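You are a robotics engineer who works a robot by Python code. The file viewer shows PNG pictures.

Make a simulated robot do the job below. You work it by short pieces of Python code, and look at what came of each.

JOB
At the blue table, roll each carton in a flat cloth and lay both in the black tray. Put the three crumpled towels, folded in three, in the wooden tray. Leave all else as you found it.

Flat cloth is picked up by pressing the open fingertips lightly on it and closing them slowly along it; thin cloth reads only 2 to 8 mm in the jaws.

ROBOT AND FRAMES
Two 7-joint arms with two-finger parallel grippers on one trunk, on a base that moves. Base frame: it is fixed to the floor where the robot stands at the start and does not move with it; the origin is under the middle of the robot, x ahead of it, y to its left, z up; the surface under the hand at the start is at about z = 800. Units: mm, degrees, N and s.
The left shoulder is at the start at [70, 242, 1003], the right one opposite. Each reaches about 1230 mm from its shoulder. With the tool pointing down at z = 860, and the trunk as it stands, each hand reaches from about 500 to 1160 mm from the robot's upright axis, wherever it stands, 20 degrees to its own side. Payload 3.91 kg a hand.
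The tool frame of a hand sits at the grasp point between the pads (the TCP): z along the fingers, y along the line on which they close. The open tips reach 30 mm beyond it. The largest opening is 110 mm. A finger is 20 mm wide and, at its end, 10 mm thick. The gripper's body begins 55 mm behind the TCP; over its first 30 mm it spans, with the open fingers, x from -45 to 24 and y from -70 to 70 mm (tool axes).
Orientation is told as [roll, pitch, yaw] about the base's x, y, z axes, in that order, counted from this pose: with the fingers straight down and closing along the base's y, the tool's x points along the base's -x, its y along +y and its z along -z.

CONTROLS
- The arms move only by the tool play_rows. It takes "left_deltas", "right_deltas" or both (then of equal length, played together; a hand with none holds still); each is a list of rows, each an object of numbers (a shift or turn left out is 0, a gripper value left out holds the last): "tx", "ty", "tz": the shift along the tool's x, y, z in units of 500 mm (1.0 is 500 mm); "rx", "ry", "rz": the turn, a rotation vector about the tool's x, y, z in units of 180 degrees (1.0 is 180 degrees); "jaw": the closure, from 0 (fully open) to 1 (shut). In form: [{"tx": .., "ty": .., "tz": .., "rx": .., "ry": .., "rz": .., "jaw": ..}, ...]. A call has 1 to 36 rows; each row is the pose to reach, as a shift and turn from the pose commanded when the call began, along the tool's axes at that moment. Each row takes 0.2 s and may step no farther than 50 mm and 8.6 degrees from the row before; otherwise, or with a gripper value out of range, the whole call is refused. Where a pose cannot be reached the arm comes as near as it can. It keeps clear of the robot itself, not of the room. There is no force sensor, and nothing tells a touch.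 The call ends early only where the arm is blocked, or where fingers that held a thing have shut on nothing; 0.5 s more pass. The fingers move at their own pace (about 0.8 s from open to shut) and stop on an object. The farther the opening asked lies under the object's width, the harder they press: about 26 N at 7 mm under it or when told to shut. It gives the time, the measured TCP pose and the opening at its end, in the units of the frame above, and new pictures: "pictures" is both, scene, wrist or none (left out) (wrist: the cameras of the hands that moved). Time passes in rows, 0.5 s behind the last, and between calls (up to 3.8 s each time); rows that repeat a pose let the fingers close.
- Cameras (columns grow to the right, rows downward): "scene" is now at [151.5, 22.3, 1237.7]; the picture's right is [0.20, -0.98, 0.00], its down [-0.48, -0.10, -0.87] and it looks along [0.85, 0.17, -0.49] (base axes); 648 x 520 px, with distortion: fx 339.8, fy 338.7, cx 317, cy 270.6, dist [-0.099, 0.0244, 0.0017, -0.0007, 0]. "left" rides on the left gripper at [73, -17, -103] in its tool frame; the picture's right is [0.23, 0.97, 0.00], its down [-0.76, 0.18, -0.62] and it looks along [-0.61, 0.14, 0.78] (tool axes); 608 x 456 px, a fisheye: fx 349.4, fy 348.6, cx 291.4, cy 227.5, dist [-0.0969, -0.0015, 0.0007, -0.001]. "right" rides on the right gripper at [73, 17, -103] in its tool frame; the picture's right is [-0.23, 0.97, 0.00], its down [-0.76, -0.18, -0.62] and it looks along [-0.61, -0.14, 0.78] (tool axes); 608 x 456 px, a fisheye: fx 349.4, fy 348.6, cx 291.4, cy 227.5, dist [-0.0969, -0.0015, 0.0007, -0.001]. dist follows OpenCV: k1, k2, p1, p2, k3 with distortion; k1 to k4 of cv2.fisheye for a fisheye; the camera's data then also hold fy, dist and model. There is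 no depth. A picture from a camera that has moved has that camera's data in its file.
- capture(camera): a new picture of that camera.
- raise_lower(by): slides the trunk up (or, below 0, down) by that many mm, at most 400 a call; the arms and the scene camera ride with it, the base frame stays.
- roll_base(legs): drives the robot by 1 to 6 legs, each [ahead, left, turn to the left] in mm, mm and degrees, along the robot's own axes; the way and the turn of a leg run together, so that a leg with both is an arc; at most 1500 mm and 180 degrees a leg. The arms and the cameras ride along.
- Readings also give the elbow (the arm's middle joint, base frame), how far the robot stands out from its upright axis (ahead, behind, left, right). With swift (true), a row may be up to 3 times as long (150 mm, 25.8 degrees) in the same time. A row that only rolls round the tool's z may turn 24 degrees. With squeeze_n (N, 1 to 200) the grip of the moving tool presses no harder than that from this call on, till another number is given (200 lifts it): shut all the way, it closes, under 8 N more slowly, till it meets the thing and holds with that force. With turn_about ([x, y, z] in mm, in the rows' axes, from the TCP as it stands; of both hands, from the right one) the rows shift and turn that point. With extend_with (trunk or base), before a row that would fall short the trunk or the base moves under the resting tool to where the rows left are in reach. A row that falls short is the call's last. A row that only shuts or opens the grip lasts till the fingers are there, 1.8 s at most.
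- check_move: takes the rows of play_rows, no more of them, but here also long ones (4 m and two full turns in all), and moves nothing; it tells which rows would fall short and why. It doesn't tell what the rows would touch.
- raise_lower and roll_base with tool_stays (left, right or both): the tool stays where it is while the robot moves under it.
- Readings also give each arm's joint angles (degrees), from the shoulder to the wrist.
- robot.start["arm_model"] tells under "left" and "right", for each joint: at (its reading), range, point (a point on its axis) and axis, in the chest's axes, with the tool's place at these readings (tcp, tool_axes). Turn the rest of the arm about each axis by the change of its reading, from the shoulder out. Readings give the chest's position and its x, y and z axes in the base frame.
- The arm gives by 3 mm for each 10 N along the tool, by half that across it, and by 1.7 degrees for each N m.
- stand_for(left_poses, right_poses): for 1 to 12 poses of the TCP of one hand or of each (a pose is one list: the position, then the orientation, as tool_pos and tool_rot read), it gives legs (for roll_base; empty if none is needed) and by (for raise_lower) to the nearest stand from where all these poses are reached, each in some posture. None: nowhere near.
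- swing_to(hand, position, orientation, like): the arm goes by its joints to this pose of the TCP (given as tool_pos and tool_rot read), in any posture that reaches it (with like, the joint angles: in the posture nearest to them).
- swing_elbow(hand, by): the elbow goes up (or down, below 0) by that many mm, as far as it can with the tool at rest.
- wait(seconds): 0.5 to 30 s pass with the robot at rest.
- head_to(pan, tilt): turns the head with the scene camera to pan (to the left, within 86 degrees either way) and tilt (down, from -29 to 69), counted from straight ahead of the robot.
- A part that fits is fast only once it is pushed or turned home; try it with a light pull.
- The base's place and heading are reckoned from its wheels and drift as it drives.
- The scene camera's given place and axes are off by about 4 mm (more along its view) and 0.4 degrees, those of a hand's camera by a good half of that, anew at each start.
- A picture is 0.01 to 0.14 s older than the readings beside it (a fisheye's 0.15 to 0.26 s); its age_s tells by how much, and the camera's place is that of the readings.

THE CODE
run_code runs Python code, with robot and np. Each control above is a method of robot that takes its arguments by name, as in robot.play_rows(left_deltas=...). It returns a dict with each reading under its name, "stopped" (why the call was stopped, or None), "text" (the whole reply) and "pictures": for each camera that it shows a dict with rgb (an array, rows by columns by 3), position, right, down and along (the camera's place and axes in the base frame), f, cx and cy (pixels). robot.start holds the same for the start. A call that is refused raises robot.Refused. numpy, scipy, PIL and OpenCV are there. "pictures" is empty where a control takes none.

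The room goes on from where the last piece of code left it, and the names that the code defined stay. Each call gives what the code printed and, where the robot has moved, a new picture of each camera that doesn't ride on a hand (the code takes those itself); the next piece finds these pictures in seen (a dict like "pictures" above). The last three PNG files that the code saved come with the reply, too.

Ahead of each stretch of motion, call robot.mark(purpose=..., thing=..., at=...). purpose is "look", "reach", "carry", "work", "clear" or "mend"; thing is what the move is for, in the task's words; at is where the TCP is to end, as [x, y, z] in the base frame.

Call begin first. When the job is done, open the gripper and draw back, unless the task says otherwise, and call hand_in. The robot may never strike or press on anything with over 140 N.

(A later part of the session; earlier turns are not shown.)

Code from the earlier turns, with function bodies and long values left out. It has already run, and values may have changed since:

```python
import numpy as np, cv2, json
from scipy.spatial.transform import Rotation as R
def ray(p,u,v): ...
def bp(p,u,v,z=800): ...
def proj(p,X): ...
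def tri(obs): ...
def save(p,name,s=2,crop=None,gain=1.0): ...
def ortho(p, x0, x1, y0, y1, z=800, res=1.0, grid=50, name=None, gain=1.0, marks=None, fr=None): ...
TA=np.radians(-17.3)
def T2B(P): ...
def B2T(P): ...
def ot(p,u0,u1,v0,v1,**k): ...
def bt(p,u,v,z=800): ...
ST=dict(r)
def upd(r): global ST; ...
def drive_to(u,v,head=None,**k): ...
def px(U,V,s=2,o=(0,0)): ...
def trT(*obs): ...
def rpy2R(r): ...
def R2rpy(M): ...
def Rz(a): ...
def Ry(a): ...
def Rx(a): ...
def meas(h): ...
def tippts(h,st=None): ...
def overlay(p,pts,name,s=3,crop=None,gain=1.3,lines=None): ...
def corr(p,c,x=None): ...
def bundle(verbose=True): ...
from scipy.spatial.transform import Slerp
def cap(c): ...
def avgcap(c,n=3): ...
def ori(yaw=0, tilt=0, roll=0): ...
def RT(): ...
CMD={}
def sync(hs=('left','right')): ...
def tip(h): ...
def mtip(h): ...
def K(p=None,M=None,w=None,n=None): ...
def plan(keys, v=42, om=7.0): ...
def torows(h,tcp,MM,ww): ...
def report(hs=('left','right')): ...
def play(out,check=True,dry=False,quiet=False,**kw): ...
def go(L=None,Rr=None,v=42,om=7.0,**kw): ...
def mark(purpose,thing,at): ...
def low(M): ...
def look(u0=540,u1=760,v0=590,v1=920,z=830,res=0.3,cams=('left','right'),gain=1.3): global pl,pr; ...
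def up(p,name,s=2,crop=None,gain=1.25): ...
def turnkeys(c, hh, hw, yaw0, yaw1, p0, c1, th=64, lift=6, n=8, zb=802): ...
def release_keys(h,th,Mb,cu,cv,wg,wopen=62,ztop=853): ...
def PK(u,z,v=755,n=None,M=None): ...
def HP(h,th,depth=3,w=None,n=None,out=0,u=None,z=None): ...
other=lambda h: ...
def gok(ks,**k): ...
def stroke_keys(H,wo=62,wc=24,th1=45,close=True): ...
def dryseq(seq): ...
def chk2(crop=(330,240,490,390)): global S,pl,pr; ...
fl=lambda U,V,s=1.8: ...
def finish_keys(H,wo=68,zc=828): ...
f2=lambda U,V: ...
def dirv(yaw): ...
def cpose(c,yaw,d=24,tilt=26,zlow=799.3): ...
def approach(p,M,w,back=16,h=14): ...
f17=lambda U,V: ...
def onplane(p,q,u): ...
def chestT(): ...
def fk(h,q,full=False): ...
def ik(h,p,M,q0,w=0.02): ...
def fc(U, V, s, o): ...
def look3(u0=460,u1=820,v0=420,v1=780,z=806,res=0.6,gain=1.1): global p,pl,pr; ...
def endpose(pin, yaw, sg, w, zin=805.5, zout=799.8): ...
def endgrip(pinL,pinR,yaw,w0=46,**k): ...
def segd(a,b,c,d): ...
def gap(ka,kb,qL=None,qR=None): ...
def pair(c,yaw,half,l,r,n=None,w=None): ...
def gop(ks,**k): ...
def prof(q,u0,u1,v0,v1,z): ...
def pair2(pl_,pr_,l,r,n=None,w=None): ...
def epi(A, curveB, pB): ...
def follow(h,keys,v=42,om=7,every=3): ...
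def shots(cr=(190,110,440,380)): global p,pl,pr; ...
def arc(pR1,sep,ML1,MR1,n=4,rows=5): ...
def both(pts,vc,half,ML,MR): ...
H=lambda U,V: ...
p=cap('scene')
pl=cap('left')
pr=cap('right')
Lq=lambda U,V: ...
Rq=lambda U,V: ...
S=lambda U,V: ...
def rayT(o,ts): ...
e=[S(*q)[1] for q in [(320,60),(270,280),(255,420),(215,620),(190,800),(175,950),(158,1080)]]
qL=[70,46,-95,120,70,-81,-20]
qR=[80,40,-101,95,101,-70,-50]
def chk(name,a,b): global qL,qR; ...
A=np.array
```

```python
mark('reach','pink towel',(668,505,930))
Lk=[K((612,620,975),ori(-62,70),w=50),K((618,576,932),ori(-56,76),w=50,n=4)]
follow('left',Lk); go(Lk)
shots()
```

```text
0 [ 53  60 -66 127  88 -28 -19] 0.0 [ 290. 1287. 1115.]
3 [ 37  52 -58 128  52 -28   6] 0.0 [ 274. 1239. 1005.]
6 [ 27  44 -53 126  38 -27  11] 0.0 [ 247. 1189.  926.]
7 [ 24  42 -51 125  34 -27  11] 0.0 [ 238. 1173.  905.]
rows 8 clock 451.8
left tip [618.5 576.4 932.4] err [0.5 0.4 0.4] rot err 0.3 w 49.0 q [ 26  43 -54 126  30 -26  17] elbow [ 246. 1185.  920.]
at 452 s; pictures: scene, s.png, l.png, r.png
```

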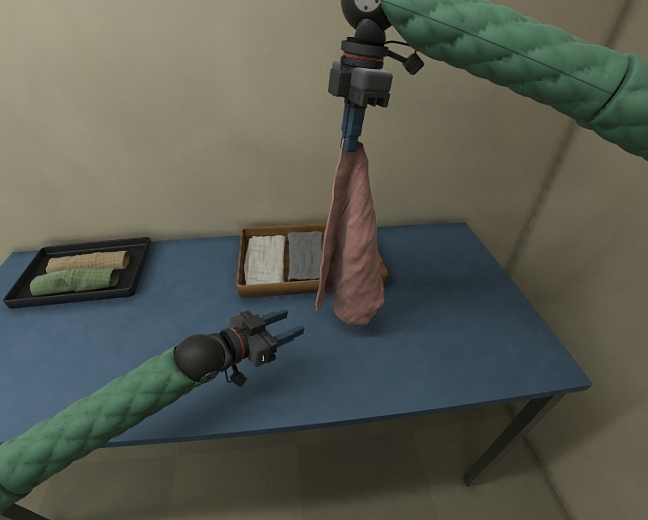

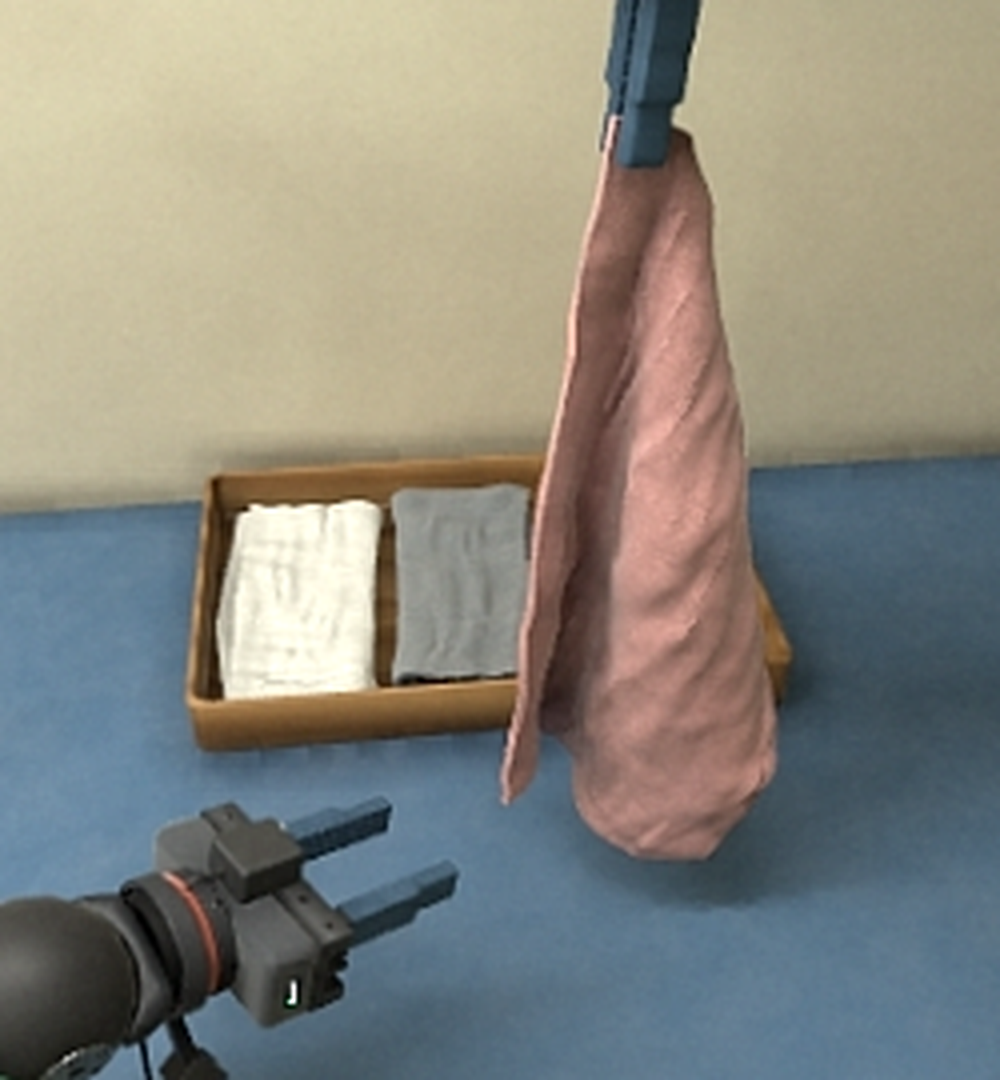

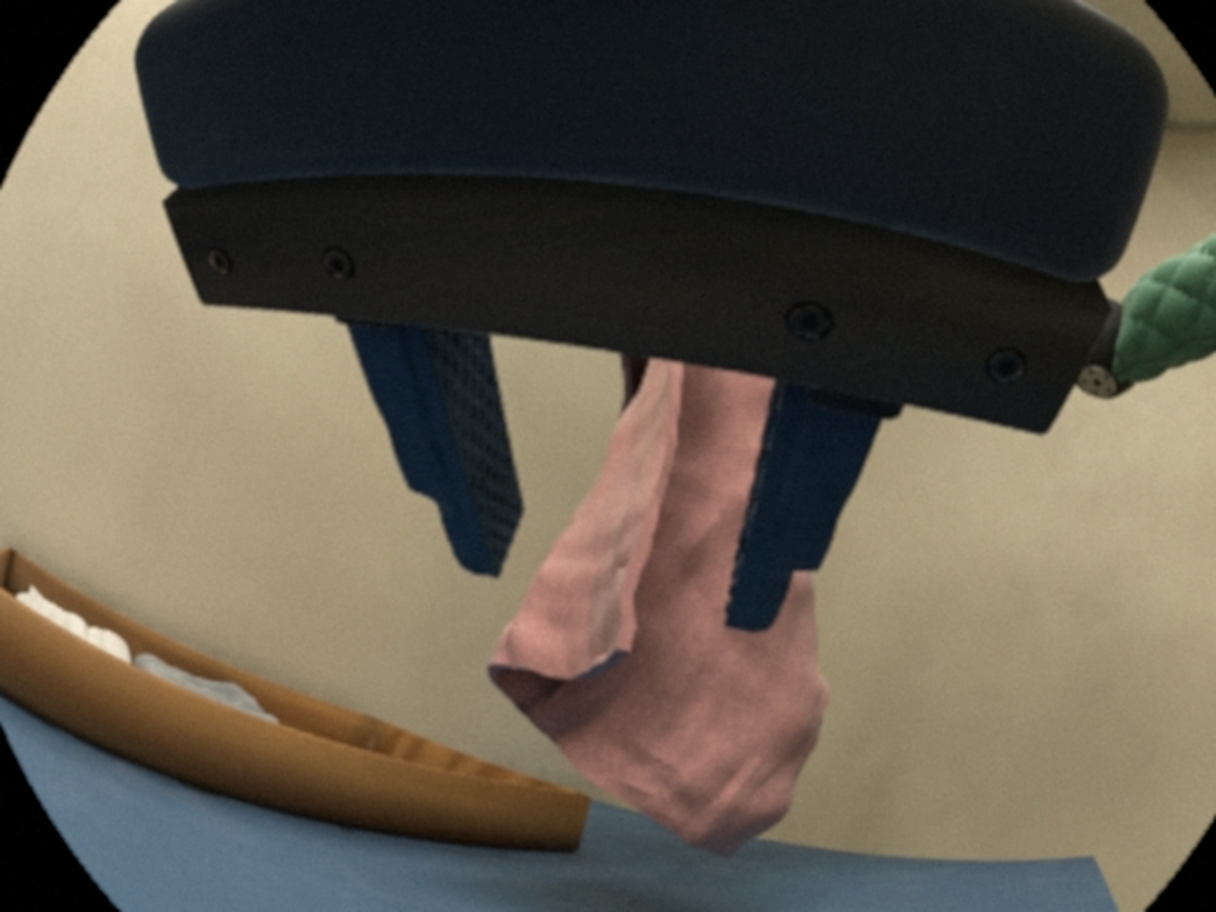

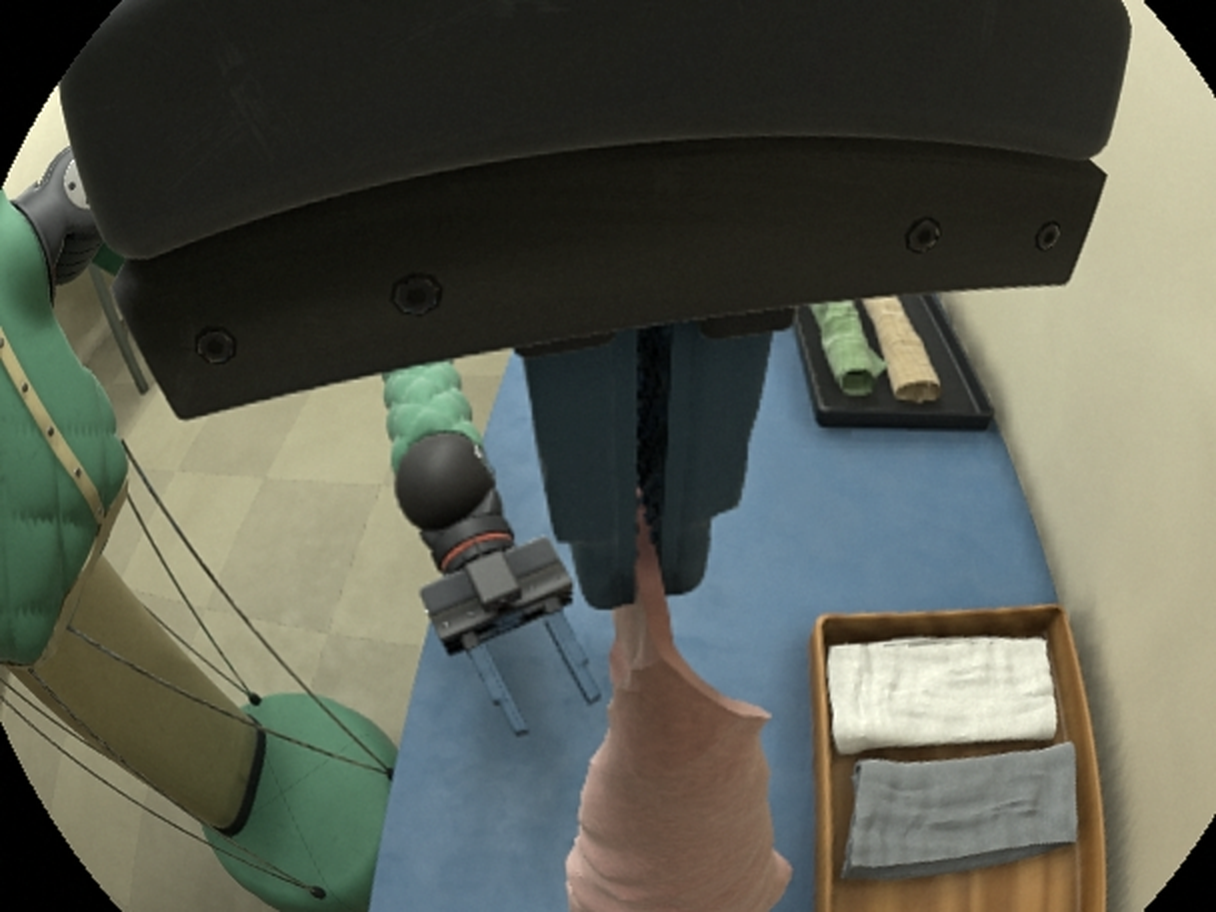

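```python
S=lambda U,V:(p,px(U,V,4,(190,110)))
print(trT(S(506,802),(pl,f2(627,651))))
e=[f2(*q) for q in [(627,651),(600,668),(570,680),(530,672),(490,668)]]
for q in [(520,790),(536,778),(540,740)]: print('short',epi(S(*q),e,pl))
e=[f2(*q) for q in [(627,651),(633,610),(645,560),(660,500),(672,440)]]
for q in [(503,775),(510,740),(518,690)]: print('long',epi(S(*q),e,pl))
```

```text
(array([652.8, 524.3, 923.5]), [0.2, 0.2])
short (array([661., 515., 924.]), [0.0, 0.0])
short (array([668., 506., 927.]), [0.2, 0.2])
short (array([710., 497., 915.]), [0.0, 0.0])
long (array([652., 526., 947.]), [0.0, 0.0])
long (array([655., 522., 971.]), [0.0, 0.0])
long (array([ 661.,  516., 1001.]), [1.1, 1.1])
at 452 s; pictures: none, as the robot has not moved
```

```python
go([K((668,508,936),ori(-51,77),w=42,n=5),K(n=1),K(w=0,n=5),K(n=1)],squeeze_n=200)
pl=cap('left'); up(pl,'l0.png',2,gain=1.4)
assert 1.5<ST['left_grip_width']<5.5
mark('work','pink towel',(775,535,1100))
MLh=ori(-90,8); MRh=ori(90,32)
sl=Slerp([0,1],R.from_matrix([CMD['left'][1],MLh])); sr=Slerp([0,1],R.from_matrix([CMD['right'][1],MRh]))
Lk=[];Rk=[]
for t,pr_,s in ((0.25,(705,440,1281),338),(0.5,(730,405,1262),332),(0.75,(755,378,1200),332),(1,(772,366,1105),336)):
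    an=np.radians(7+83*t); d=np.array([-20*(1-t),s*np.sin(an),-s*np.cos(an)])
    Lk.append(K(np.array(pr_)+d,sl(t).as_matrix(),n=4)); Rk.append(K(np.array(pr_,float),sr(t).as_matrix(),n=4))
out=plan({'left':Lk,'right':Rk}); tl=out['left'][0]+30*out['left'][1][:,:,2]; tr=out['right'][0]+30*out['right'][1][:,:,2]
print(np.linalg.norm(tl-tr,axis=1).round(), np.linalg.norm(tip('left')-tip('right')))
assert np.linalg.norm(tl-tr,axis=1).max()<351
go(Lk,Rk)
shots(cr=(180,130,450,380))
```

```text
rows 12 clock 455.6
left tip [668.5 507.  935.5] err [ 0.5 -1.  -0.5] rot err 0.1 w 3.0 q [ 26  31 -51 120  22 -32  19] elbow [ 274. 1088.  861.]
[345. 342. 340. 338. 336. 334. 332. 332. 332. 332. 332. 332. 332. 333.
 334. 336.] 350.75917664403306
rows 16 clock 460.2
left tip [ 772.7  700.7 1104.9] err [ 0.7 -1.3 -0.1] rot err 0.5 w 3.0 q [ 81  38 -73 100  88 -95 -29] elbow [ 486. 1140. 1224.]
right tip [ 771.2  364.5 1104.6] err [-0.8 -1.5 -0.4] rot err 0.4 w 2.9 q [ 82  55 -77 101 109 -74 -47] elbow [ 378.  -74. 1242.]
at 461 s; pictures: scene, s.png, l.png, r.png
```

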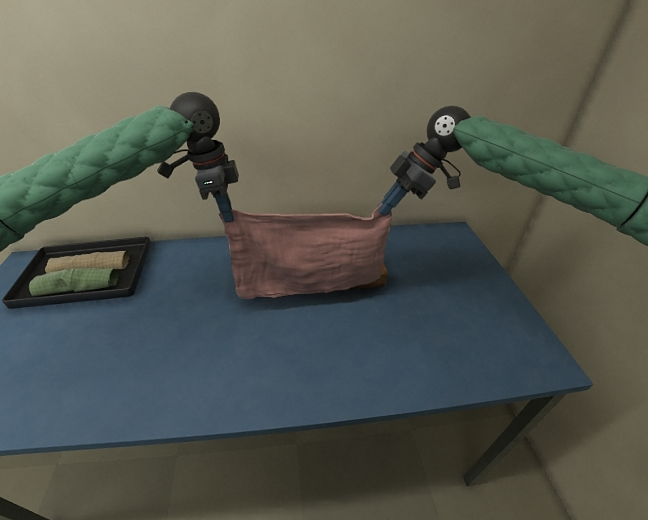

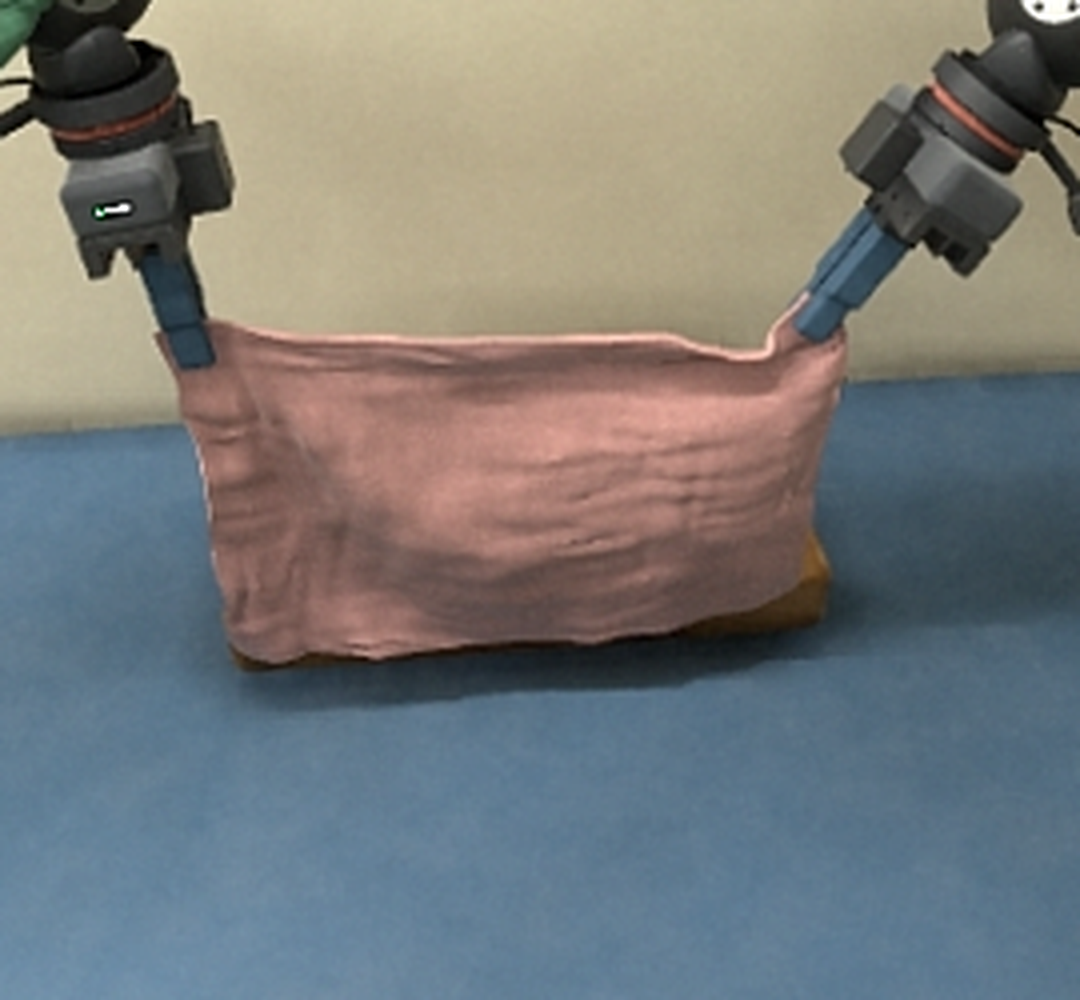

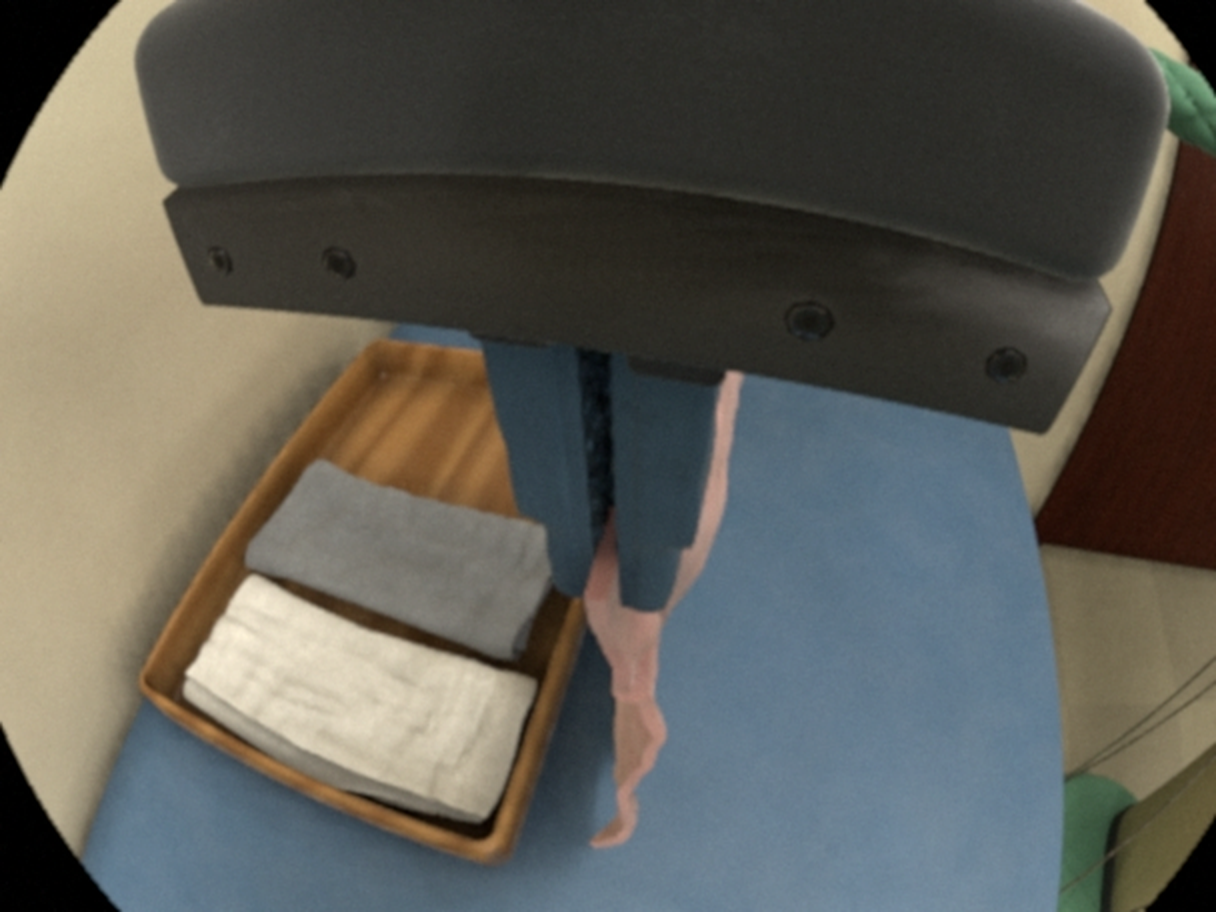

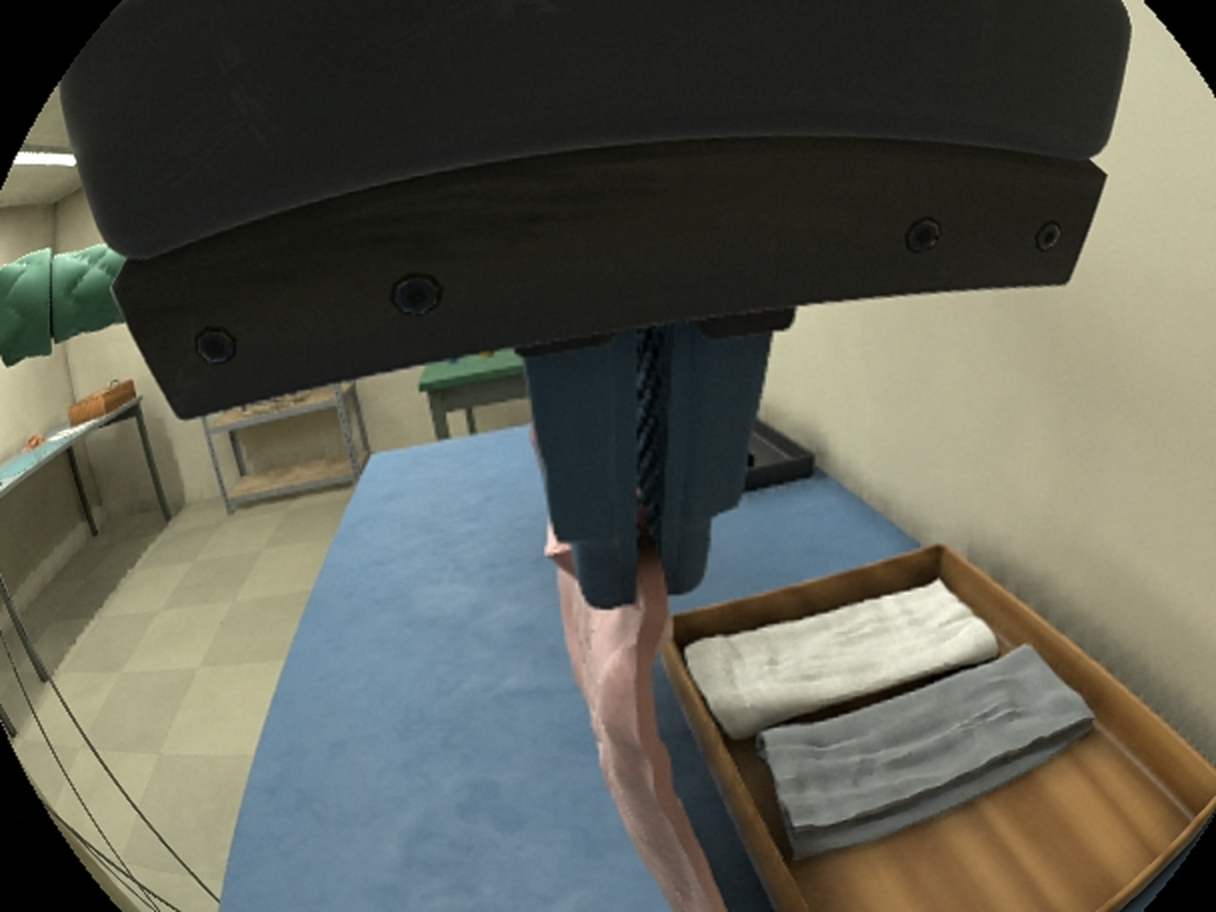

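```python
mark('work','pink towel',(515,535,826))
MRh=ori(90,26)
Lk,Rk=both([(776,1064,0,4),(756,1034,0,3),(690,978,-4,3),(600,908,-14,4),(545,858,-24,3),(516,826,-32,3)],534,174,MLh,MRh)
follow('left',Lk,every=5); follow('right',Rk,every=5)
go(Lk,Rk)
look3(u0=440,u1=840,v0=310,v1=770,z=804,res=0.75,gain=1.4)
```

```text
0 [ 80  38 -73  99  88 -95 -31] 0.0 [ 489. 1135. 1217.]
5 [ 77  39 -75 100  86 -92 -31] 0.0 [ 480. 1144. 1194.]
10 [ 70  46 -78 116  74 -84 -21] 0.0 [ 430. 1191. 1153.]
15 [ 60  51 -84 132  45 -78  -9] 0.0 [ 370. 1226. 1100.]
19 [ 52  52 -89 137  21 -77  -2] 0.0 [ 334. 1232. 1060.]
0 [ 82  54 -78  99 108 -75 -47] 0.0 [ 393.  -69. 1235.]
5 [ 81  54 -81 100 103 -74 -46] 0.0 [ 392.  -69. 1226.]
10 [ 74  62 -84 116  91 -61 -41] 0.0 [ 321. -116. 1201.]
15 [ 63  70 -89 131  60 -46 -29] 0.0 [ 238. -152. 1177.]
19 [ 51  73 -89 135  30 -39 -16] 0.0 [ 198. -160. 1154.]
rows 20 clock 465.8
left tip [517.  706.6 826.1] err [ 1.  -1.4  0.1] rot err 0.1 w 3.0 q [ 53  51 -90 137  21 -78  -1] elbow [ 336. 1234. 1060.]
right tip [514.9 360.4 825.4] err [-1.1  0.4 -0.6] rot err 0.1 w 3.0 q [ 52  73 -90 135  30 -38 -15] elbow [ 191. -157. 1161.]
at 466 s; pictures: scene, lr.png, top.png, hands.png
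```

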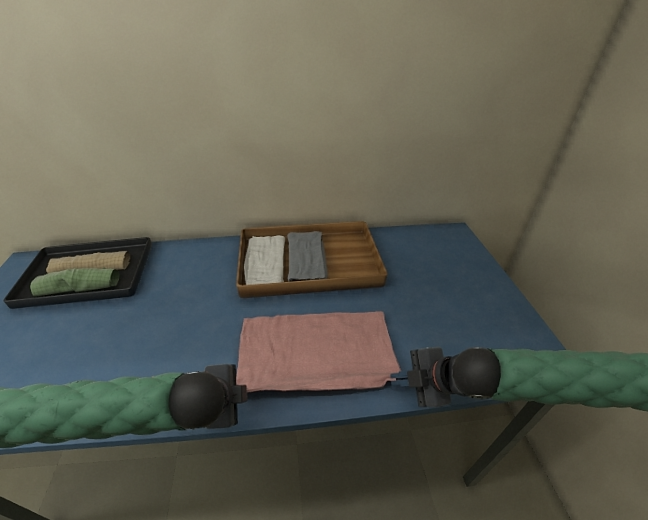

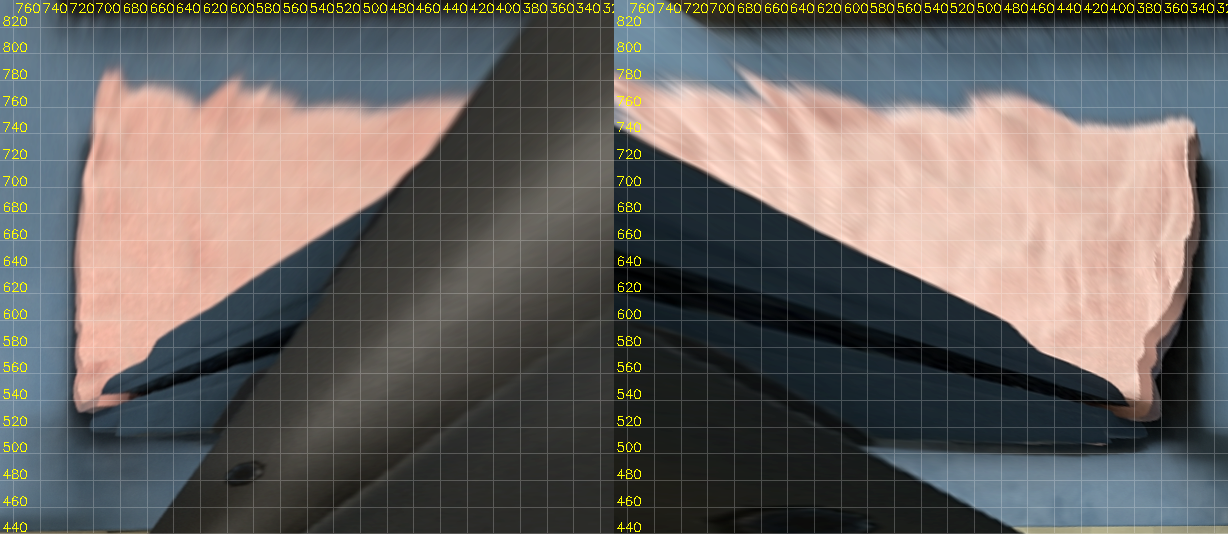

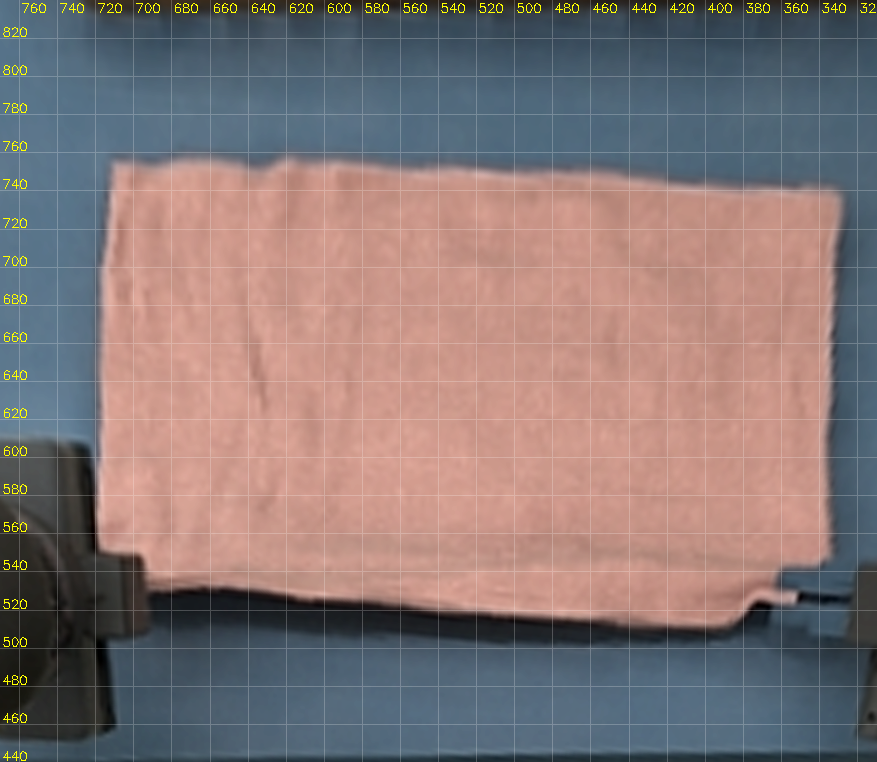

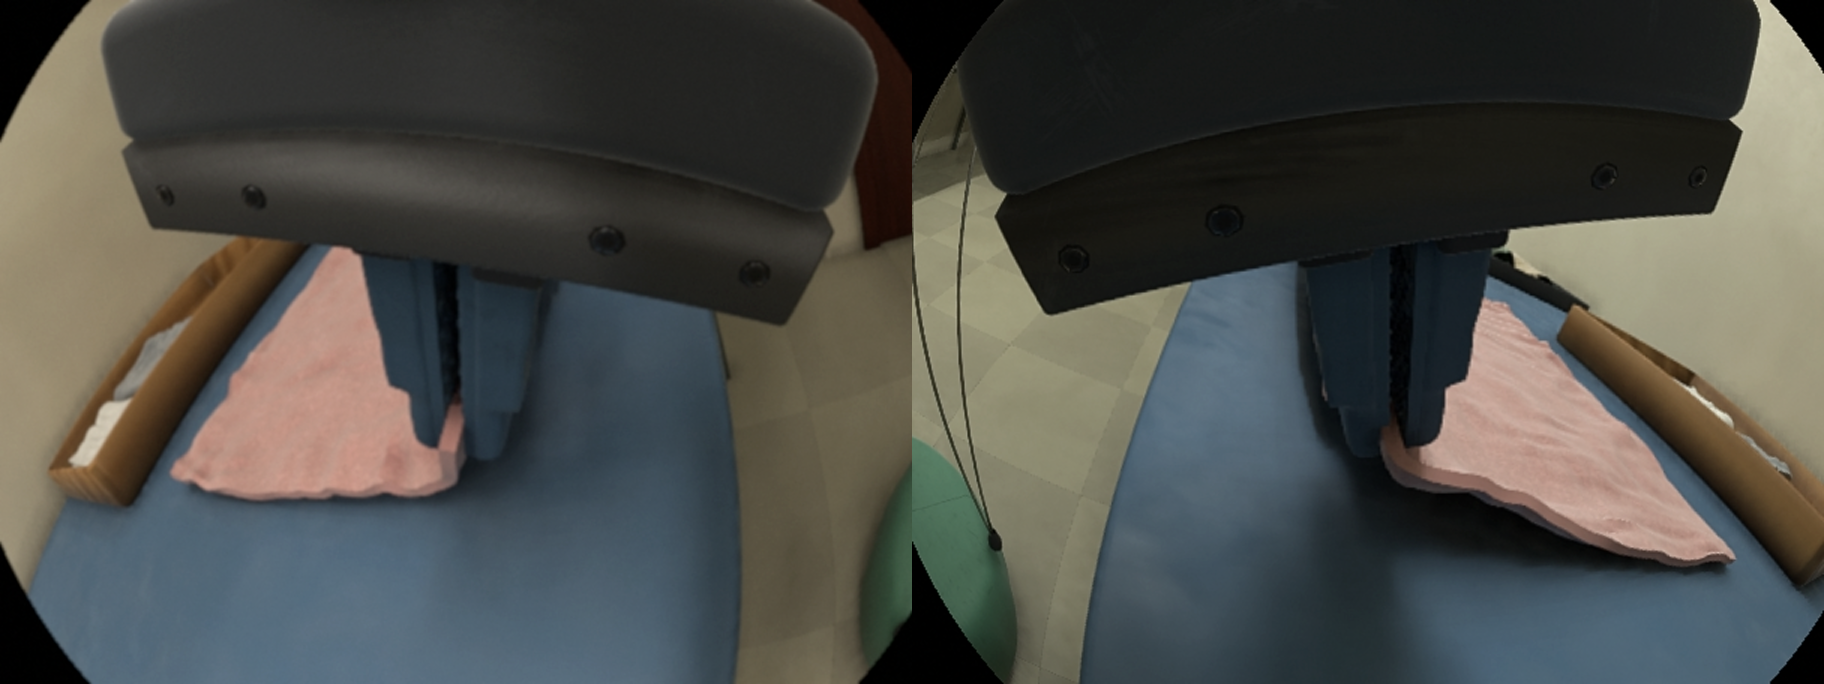

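```python
mark('clear','pink towel',(490,535,845))
Lk=[K((513,708,823),w=8,n=2),K((499,710,823),w=28,n=3),K((488,708,856),w=36,n=3)]
Rk=[K((513,360,824),w=8,n=2),K((499,356,824),w=28,n=3),K((488,352,857),w=36,n=3)]
go(Lk,Rk,dry=True); go(Lk,Rk,quiet=True)
mark('reach','pink towel',(612,350,822))
ML=ori(-135,-10); MR=ori(133,22)
Lk=[K((505,540,880),Slerp([0,1],R.from_matrix([CMD['left'][1],ML]))(0.55).as_matrix(),w=40),K((503,356,832),ML,w=40)]
Rk=[K((640,345,876),Slerp([0,1],R.from_matrix([CMD['right'][1],MR]))(0.55).as_matrix(),w=40),K((721,346,826),MR,w=40)]
follow('left',Lk,every=4)
go(Lk,Rk)
look3(u0=440,u1=840,v0=290,v1=750,z=804,res=0.75,gain=1.3)
```

```text
CHECK: 8 every row is in reach
0 [ 57  47 -90 139  28 -84  -4] 0.0 [ 371. 1204. 1070.]
4 [ 65  27 -90 128  48 -94 -18] 0.0 [ 491. 1046. 1073.]
8 [ 66   8 -93 109  58 -98 -31] 0.0 [ 536.  871. 1065.]
9 [ 66   3 -94 103  60 -98 -35] 0.0 [ 536.  826. 1062.]
rows 10 clock 471.2
left tip [504.1 355.6 831. ] err [ 1.1 -0.4 -1. ] rot err 0.3 w 39.3 q [ 66   3 -94 105  60 -99 -34] elbow [ 538.  828. 1062.]
right tip [720.9 344.8 825.1] err [-0.1 -1.2 -0.9] rot err 0.3 w 39.6 q [ 73  49 -92  94 100 -75 -92] elbow [ 406.  -36. 1167.]
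at 471 s; pictures: scene, lr.png, top.png, hands.png
```

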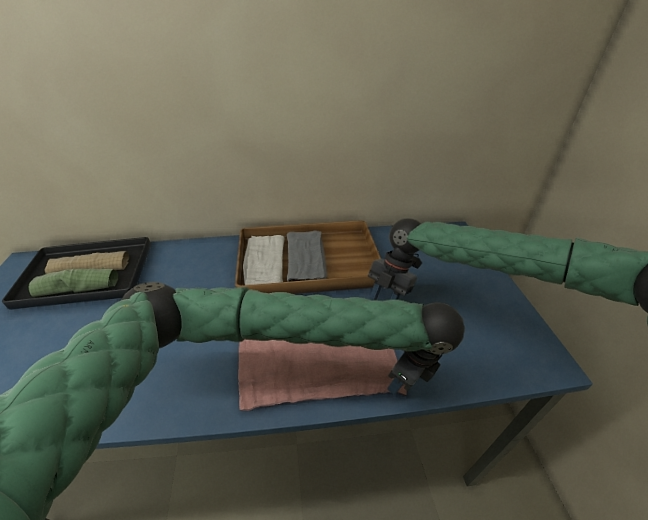

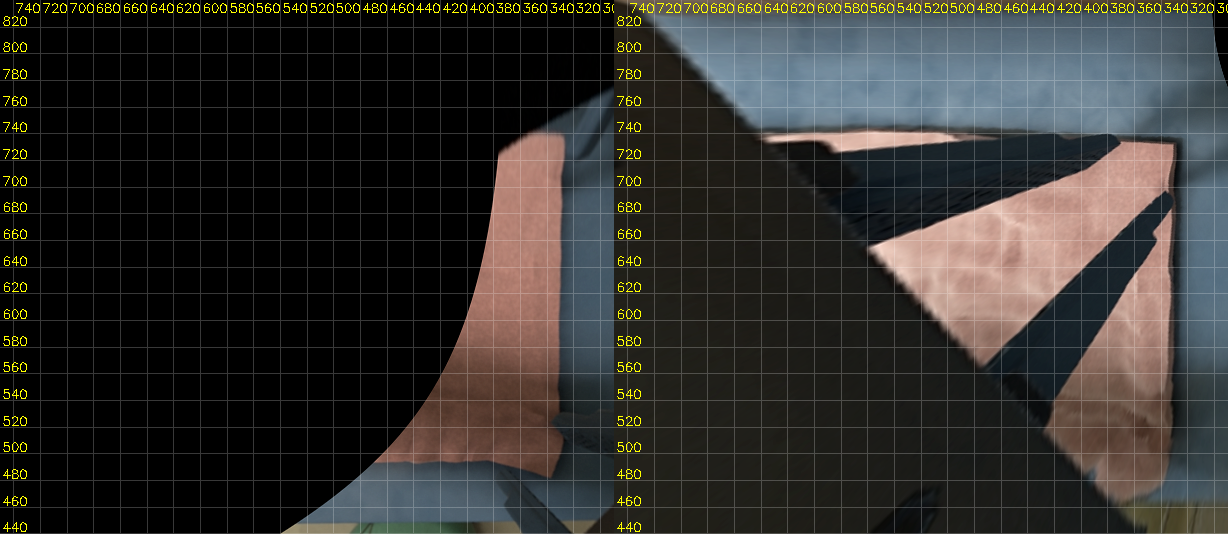

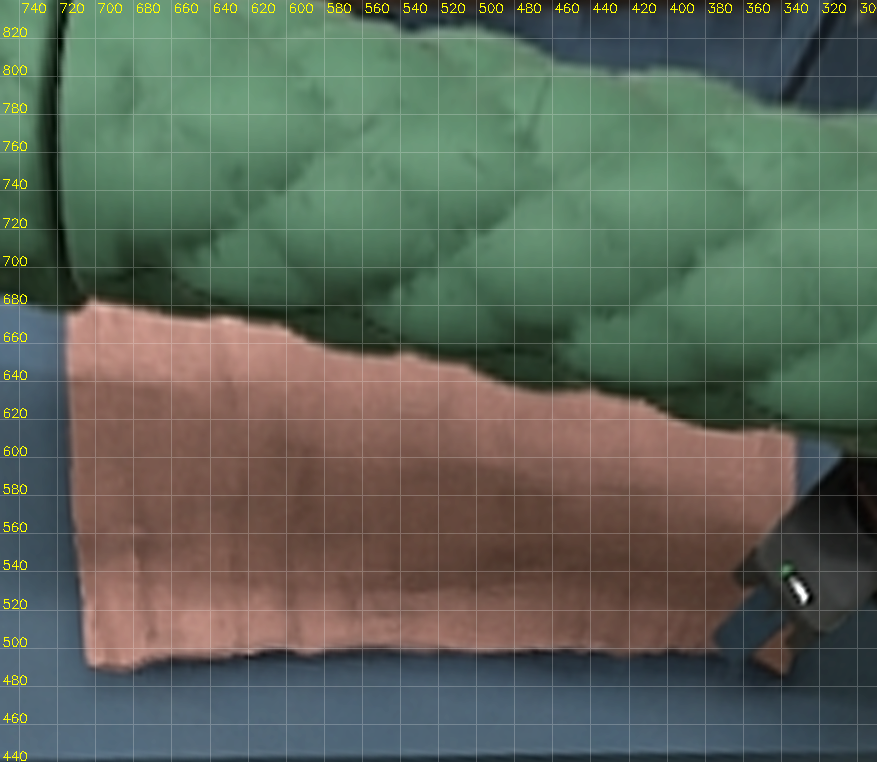

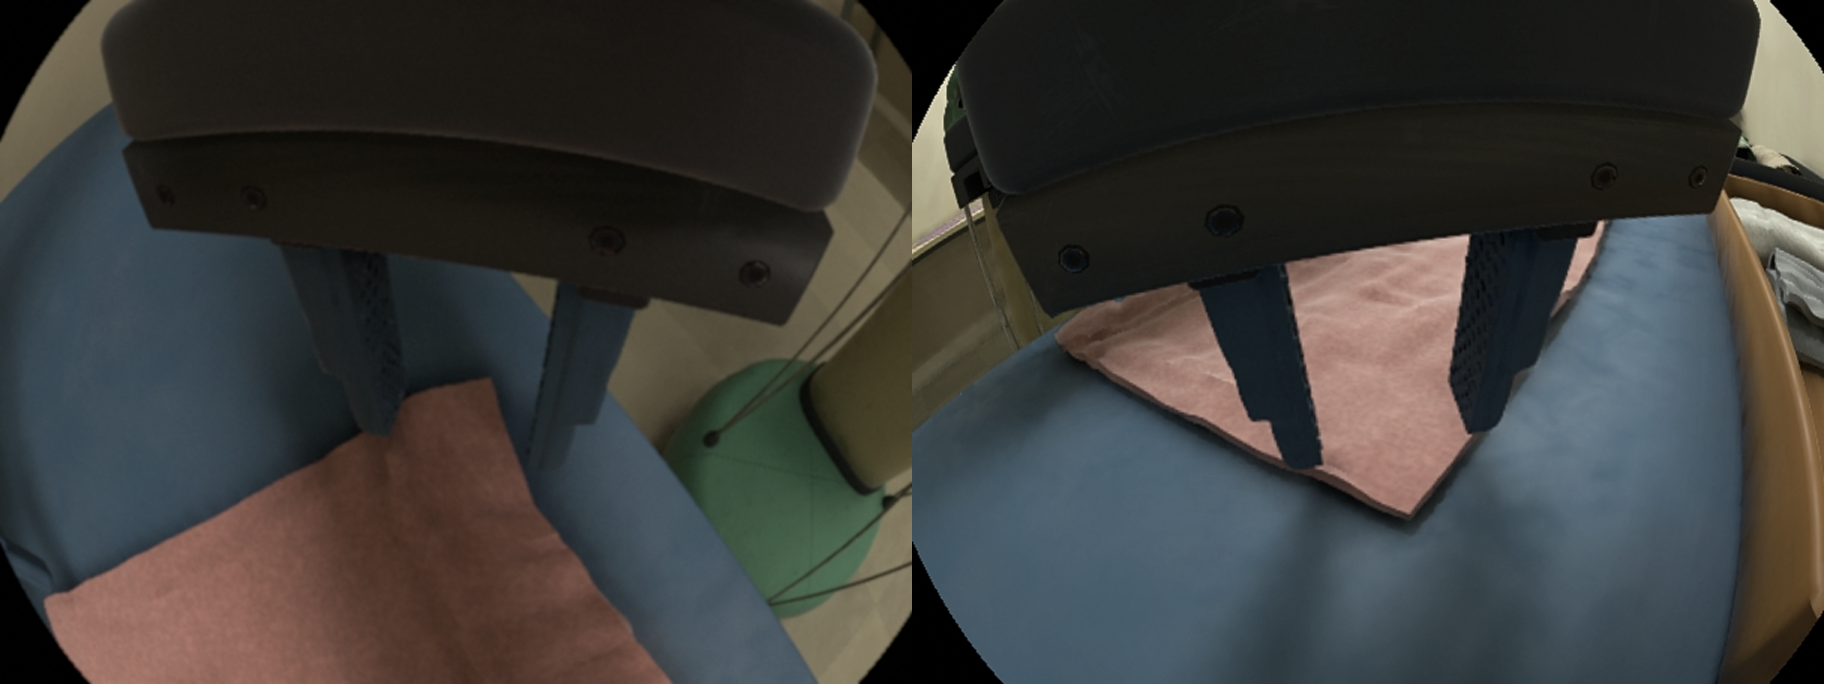

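```python
def pinch2(pL,ML,pR,MR):
    sync()
    go([K(pL+[0,0,6],ML,n=3),K(pL,ML,n=2),K(n=1)],[K(pR+[0,0,6],MR,n=3),K(pR,MR,n=2),K(n=1)])
    go([K(w=0,n=8),K(n=2)],[K(w=0,n=8),K(n=2)],squeeze_n=200)
def cp(c,diag,M,d=24,zlow=799.8):
    q=np.array([c[0],c[1],0.])+d*dirv(diag); q[2]=zlow+low(M); return q
ML=ori(-143,-10)
pL=cp((483,337),34,ML,d=26); pR=cp((733,330),134,MR)
pinch2(pL,ML,pR,MR)
look3(u0=440,u1=840,v0=290,v1=750,z=804,res=0.75,gain=1.3)
```

```text
rows 6 clock 472.8
left tip [504.7 351.3 804.4] err [ 0.1 -0.2  2.8] rot err 0.4 w 39.0 q [ 66   3 -97 103  58 -96 -41] elbow [ 535.  827. 1058.]
right tip [716.3 347.2 806.5] err [-0.1 -0.1  3. ] rot err 0.3 w 39.6 q [ 72  49 -93  93 100 -74 -93] elbow [ 407.  -32. 1161.]
rows 10 clock 481.4
left tip [505.2 351.3 804.5] err [ 0.7 -0.2  2.9] rot err 0.6 w 5.5 q [ 66   3 -97 103  58 -96 -41] elbow [ 536.  828. 1058.]
right tip [716.1 346.7 806.6] err [-0.2 -0.6  3.1] rot err 0.3 w 4.0 q [ 72  49 -93  93 100 -74 -93] elbow [ 408.  -31. 1161.]
at 481 s; pictures: scene, lr.png, top.png, hands.png
```

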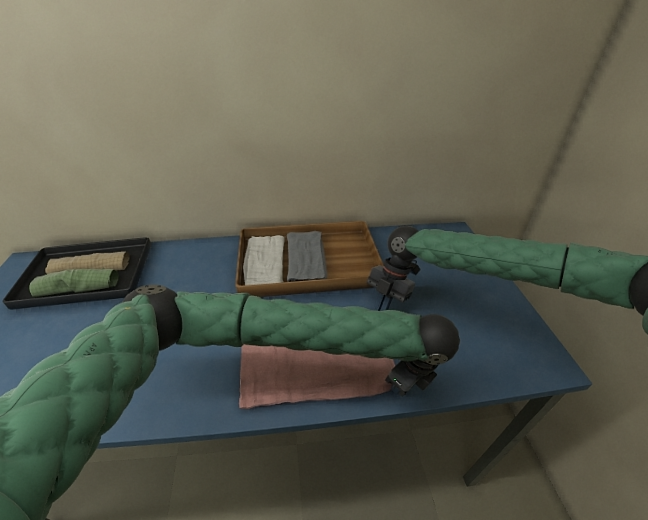

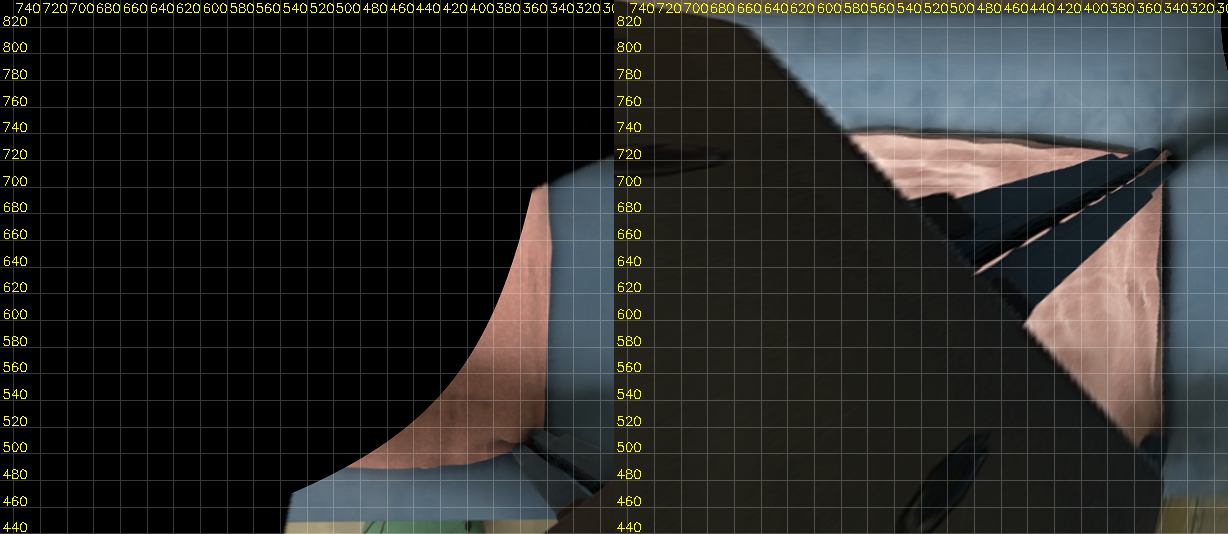

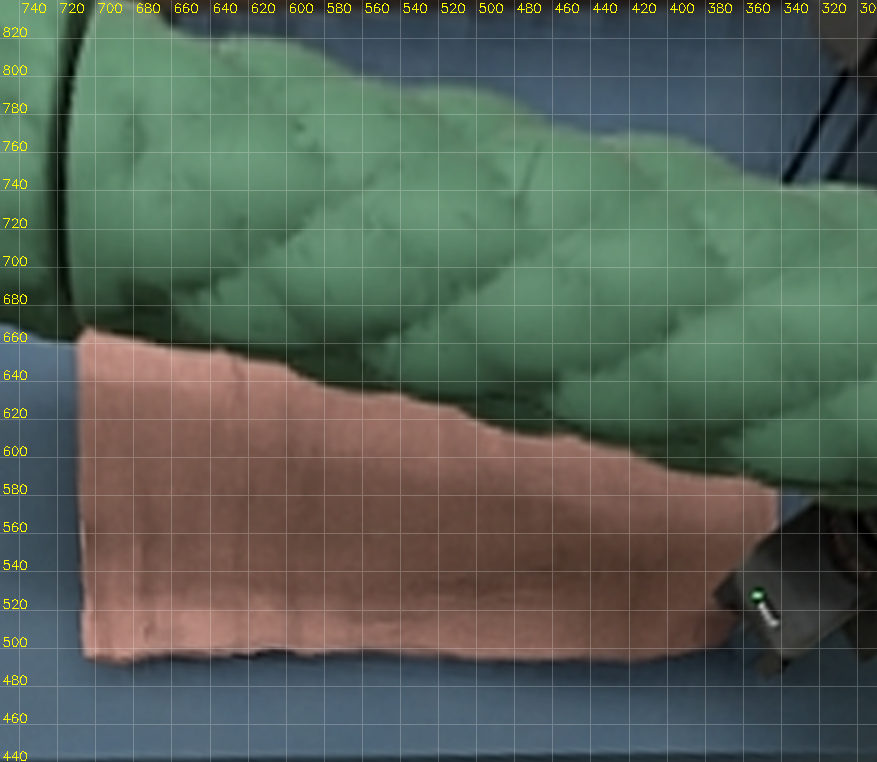

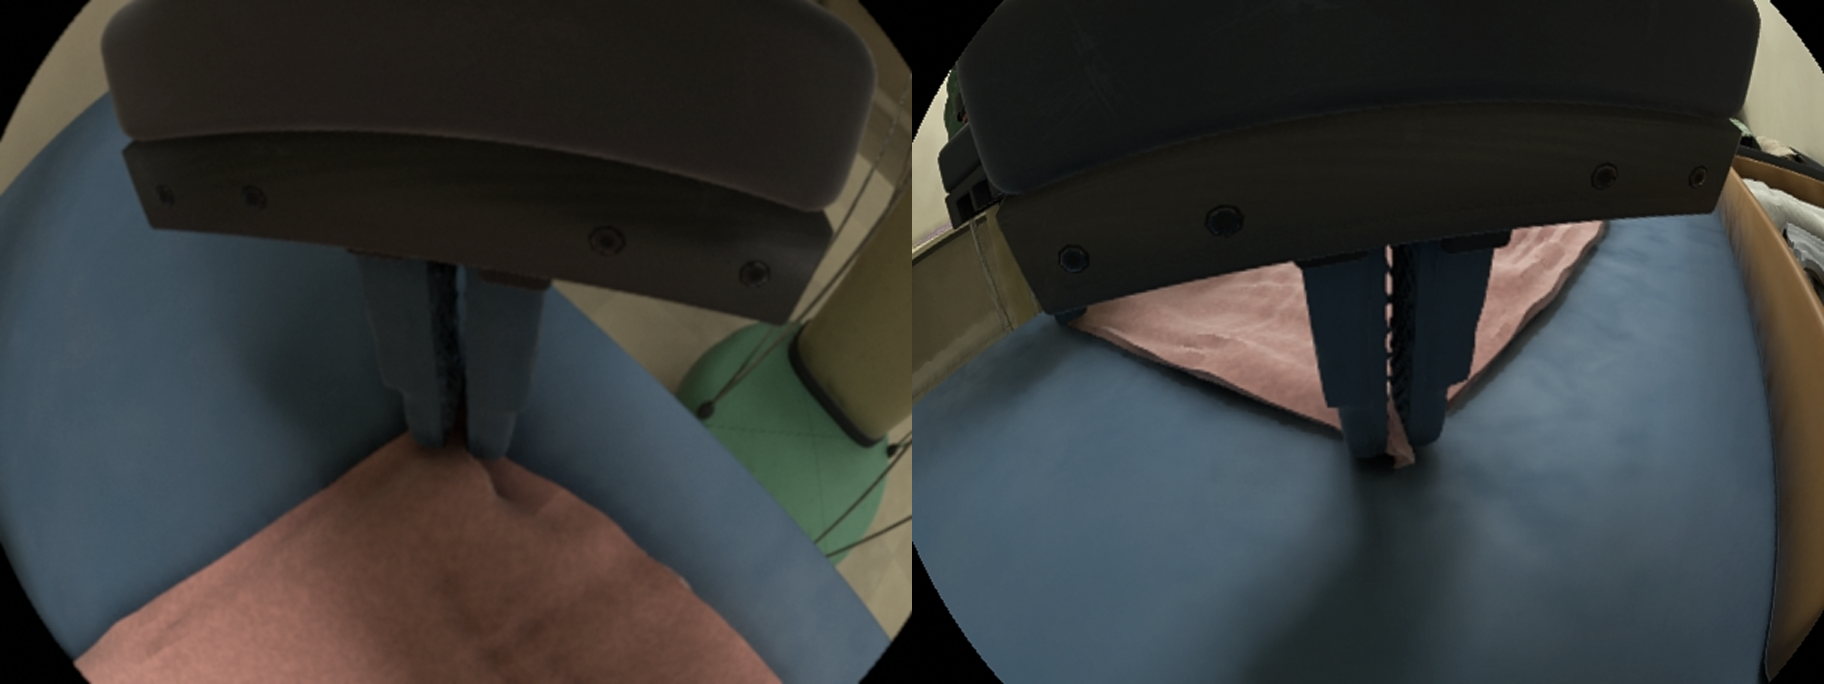

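```python
mark('work','pink towel',(620,558,832))
pts=[(506,365,845,0.1),(509,410,886,0.36),(512,470,893,0.64),(514,522,868,0.88),(515,557,833,1)]
Lk=[K((u,v,z),Rx(-40*a)@ML,n=3) for u,v,z,a in pts]; Rk=[K((u+211,v-2,z),Rx(-42*a)@MR,n=3) for u,v,z,a in pts]
follow('right',Rk,every=5); go(Lk,Rk)
look3(u0=440,u1=800,v0=400,v1=760,z=808,gain=1.3)
```

```text
0 [ 73  48 -93  92  99 -76 -91] 0.0 [ 418.  -31. 1160.]
5 [ 81  41 -96  95  94 -86 -77] 0.0 [ 472.   19. 1202.]
10 [  83   25 -102   89   91  -97  -64] 0.0 [ 545.  146. 1213.]
14 [  81   16 -106   81   88 -100  -61] 0.0 [ 566.  227. 1190.]
rows 15 clock 485.5
left tip [513.7 558.3 832.9] err [-1.3  1.3 -0.1] rot err 0.4 w 2.6 q [ 54  42 -85 128  51 -56 -54] elbow [ 389. 1172. 1036.]
right tip [725.  556.2 833.6] err [-1.   1.2  0.6] rot err 0.2 w 3.6 q [  82   17 -105   84   88 -100  -60] elbow [ 561.  222. 1196.]
at 486 s; pictures: scene, lr.png, top.png, hands.png
```

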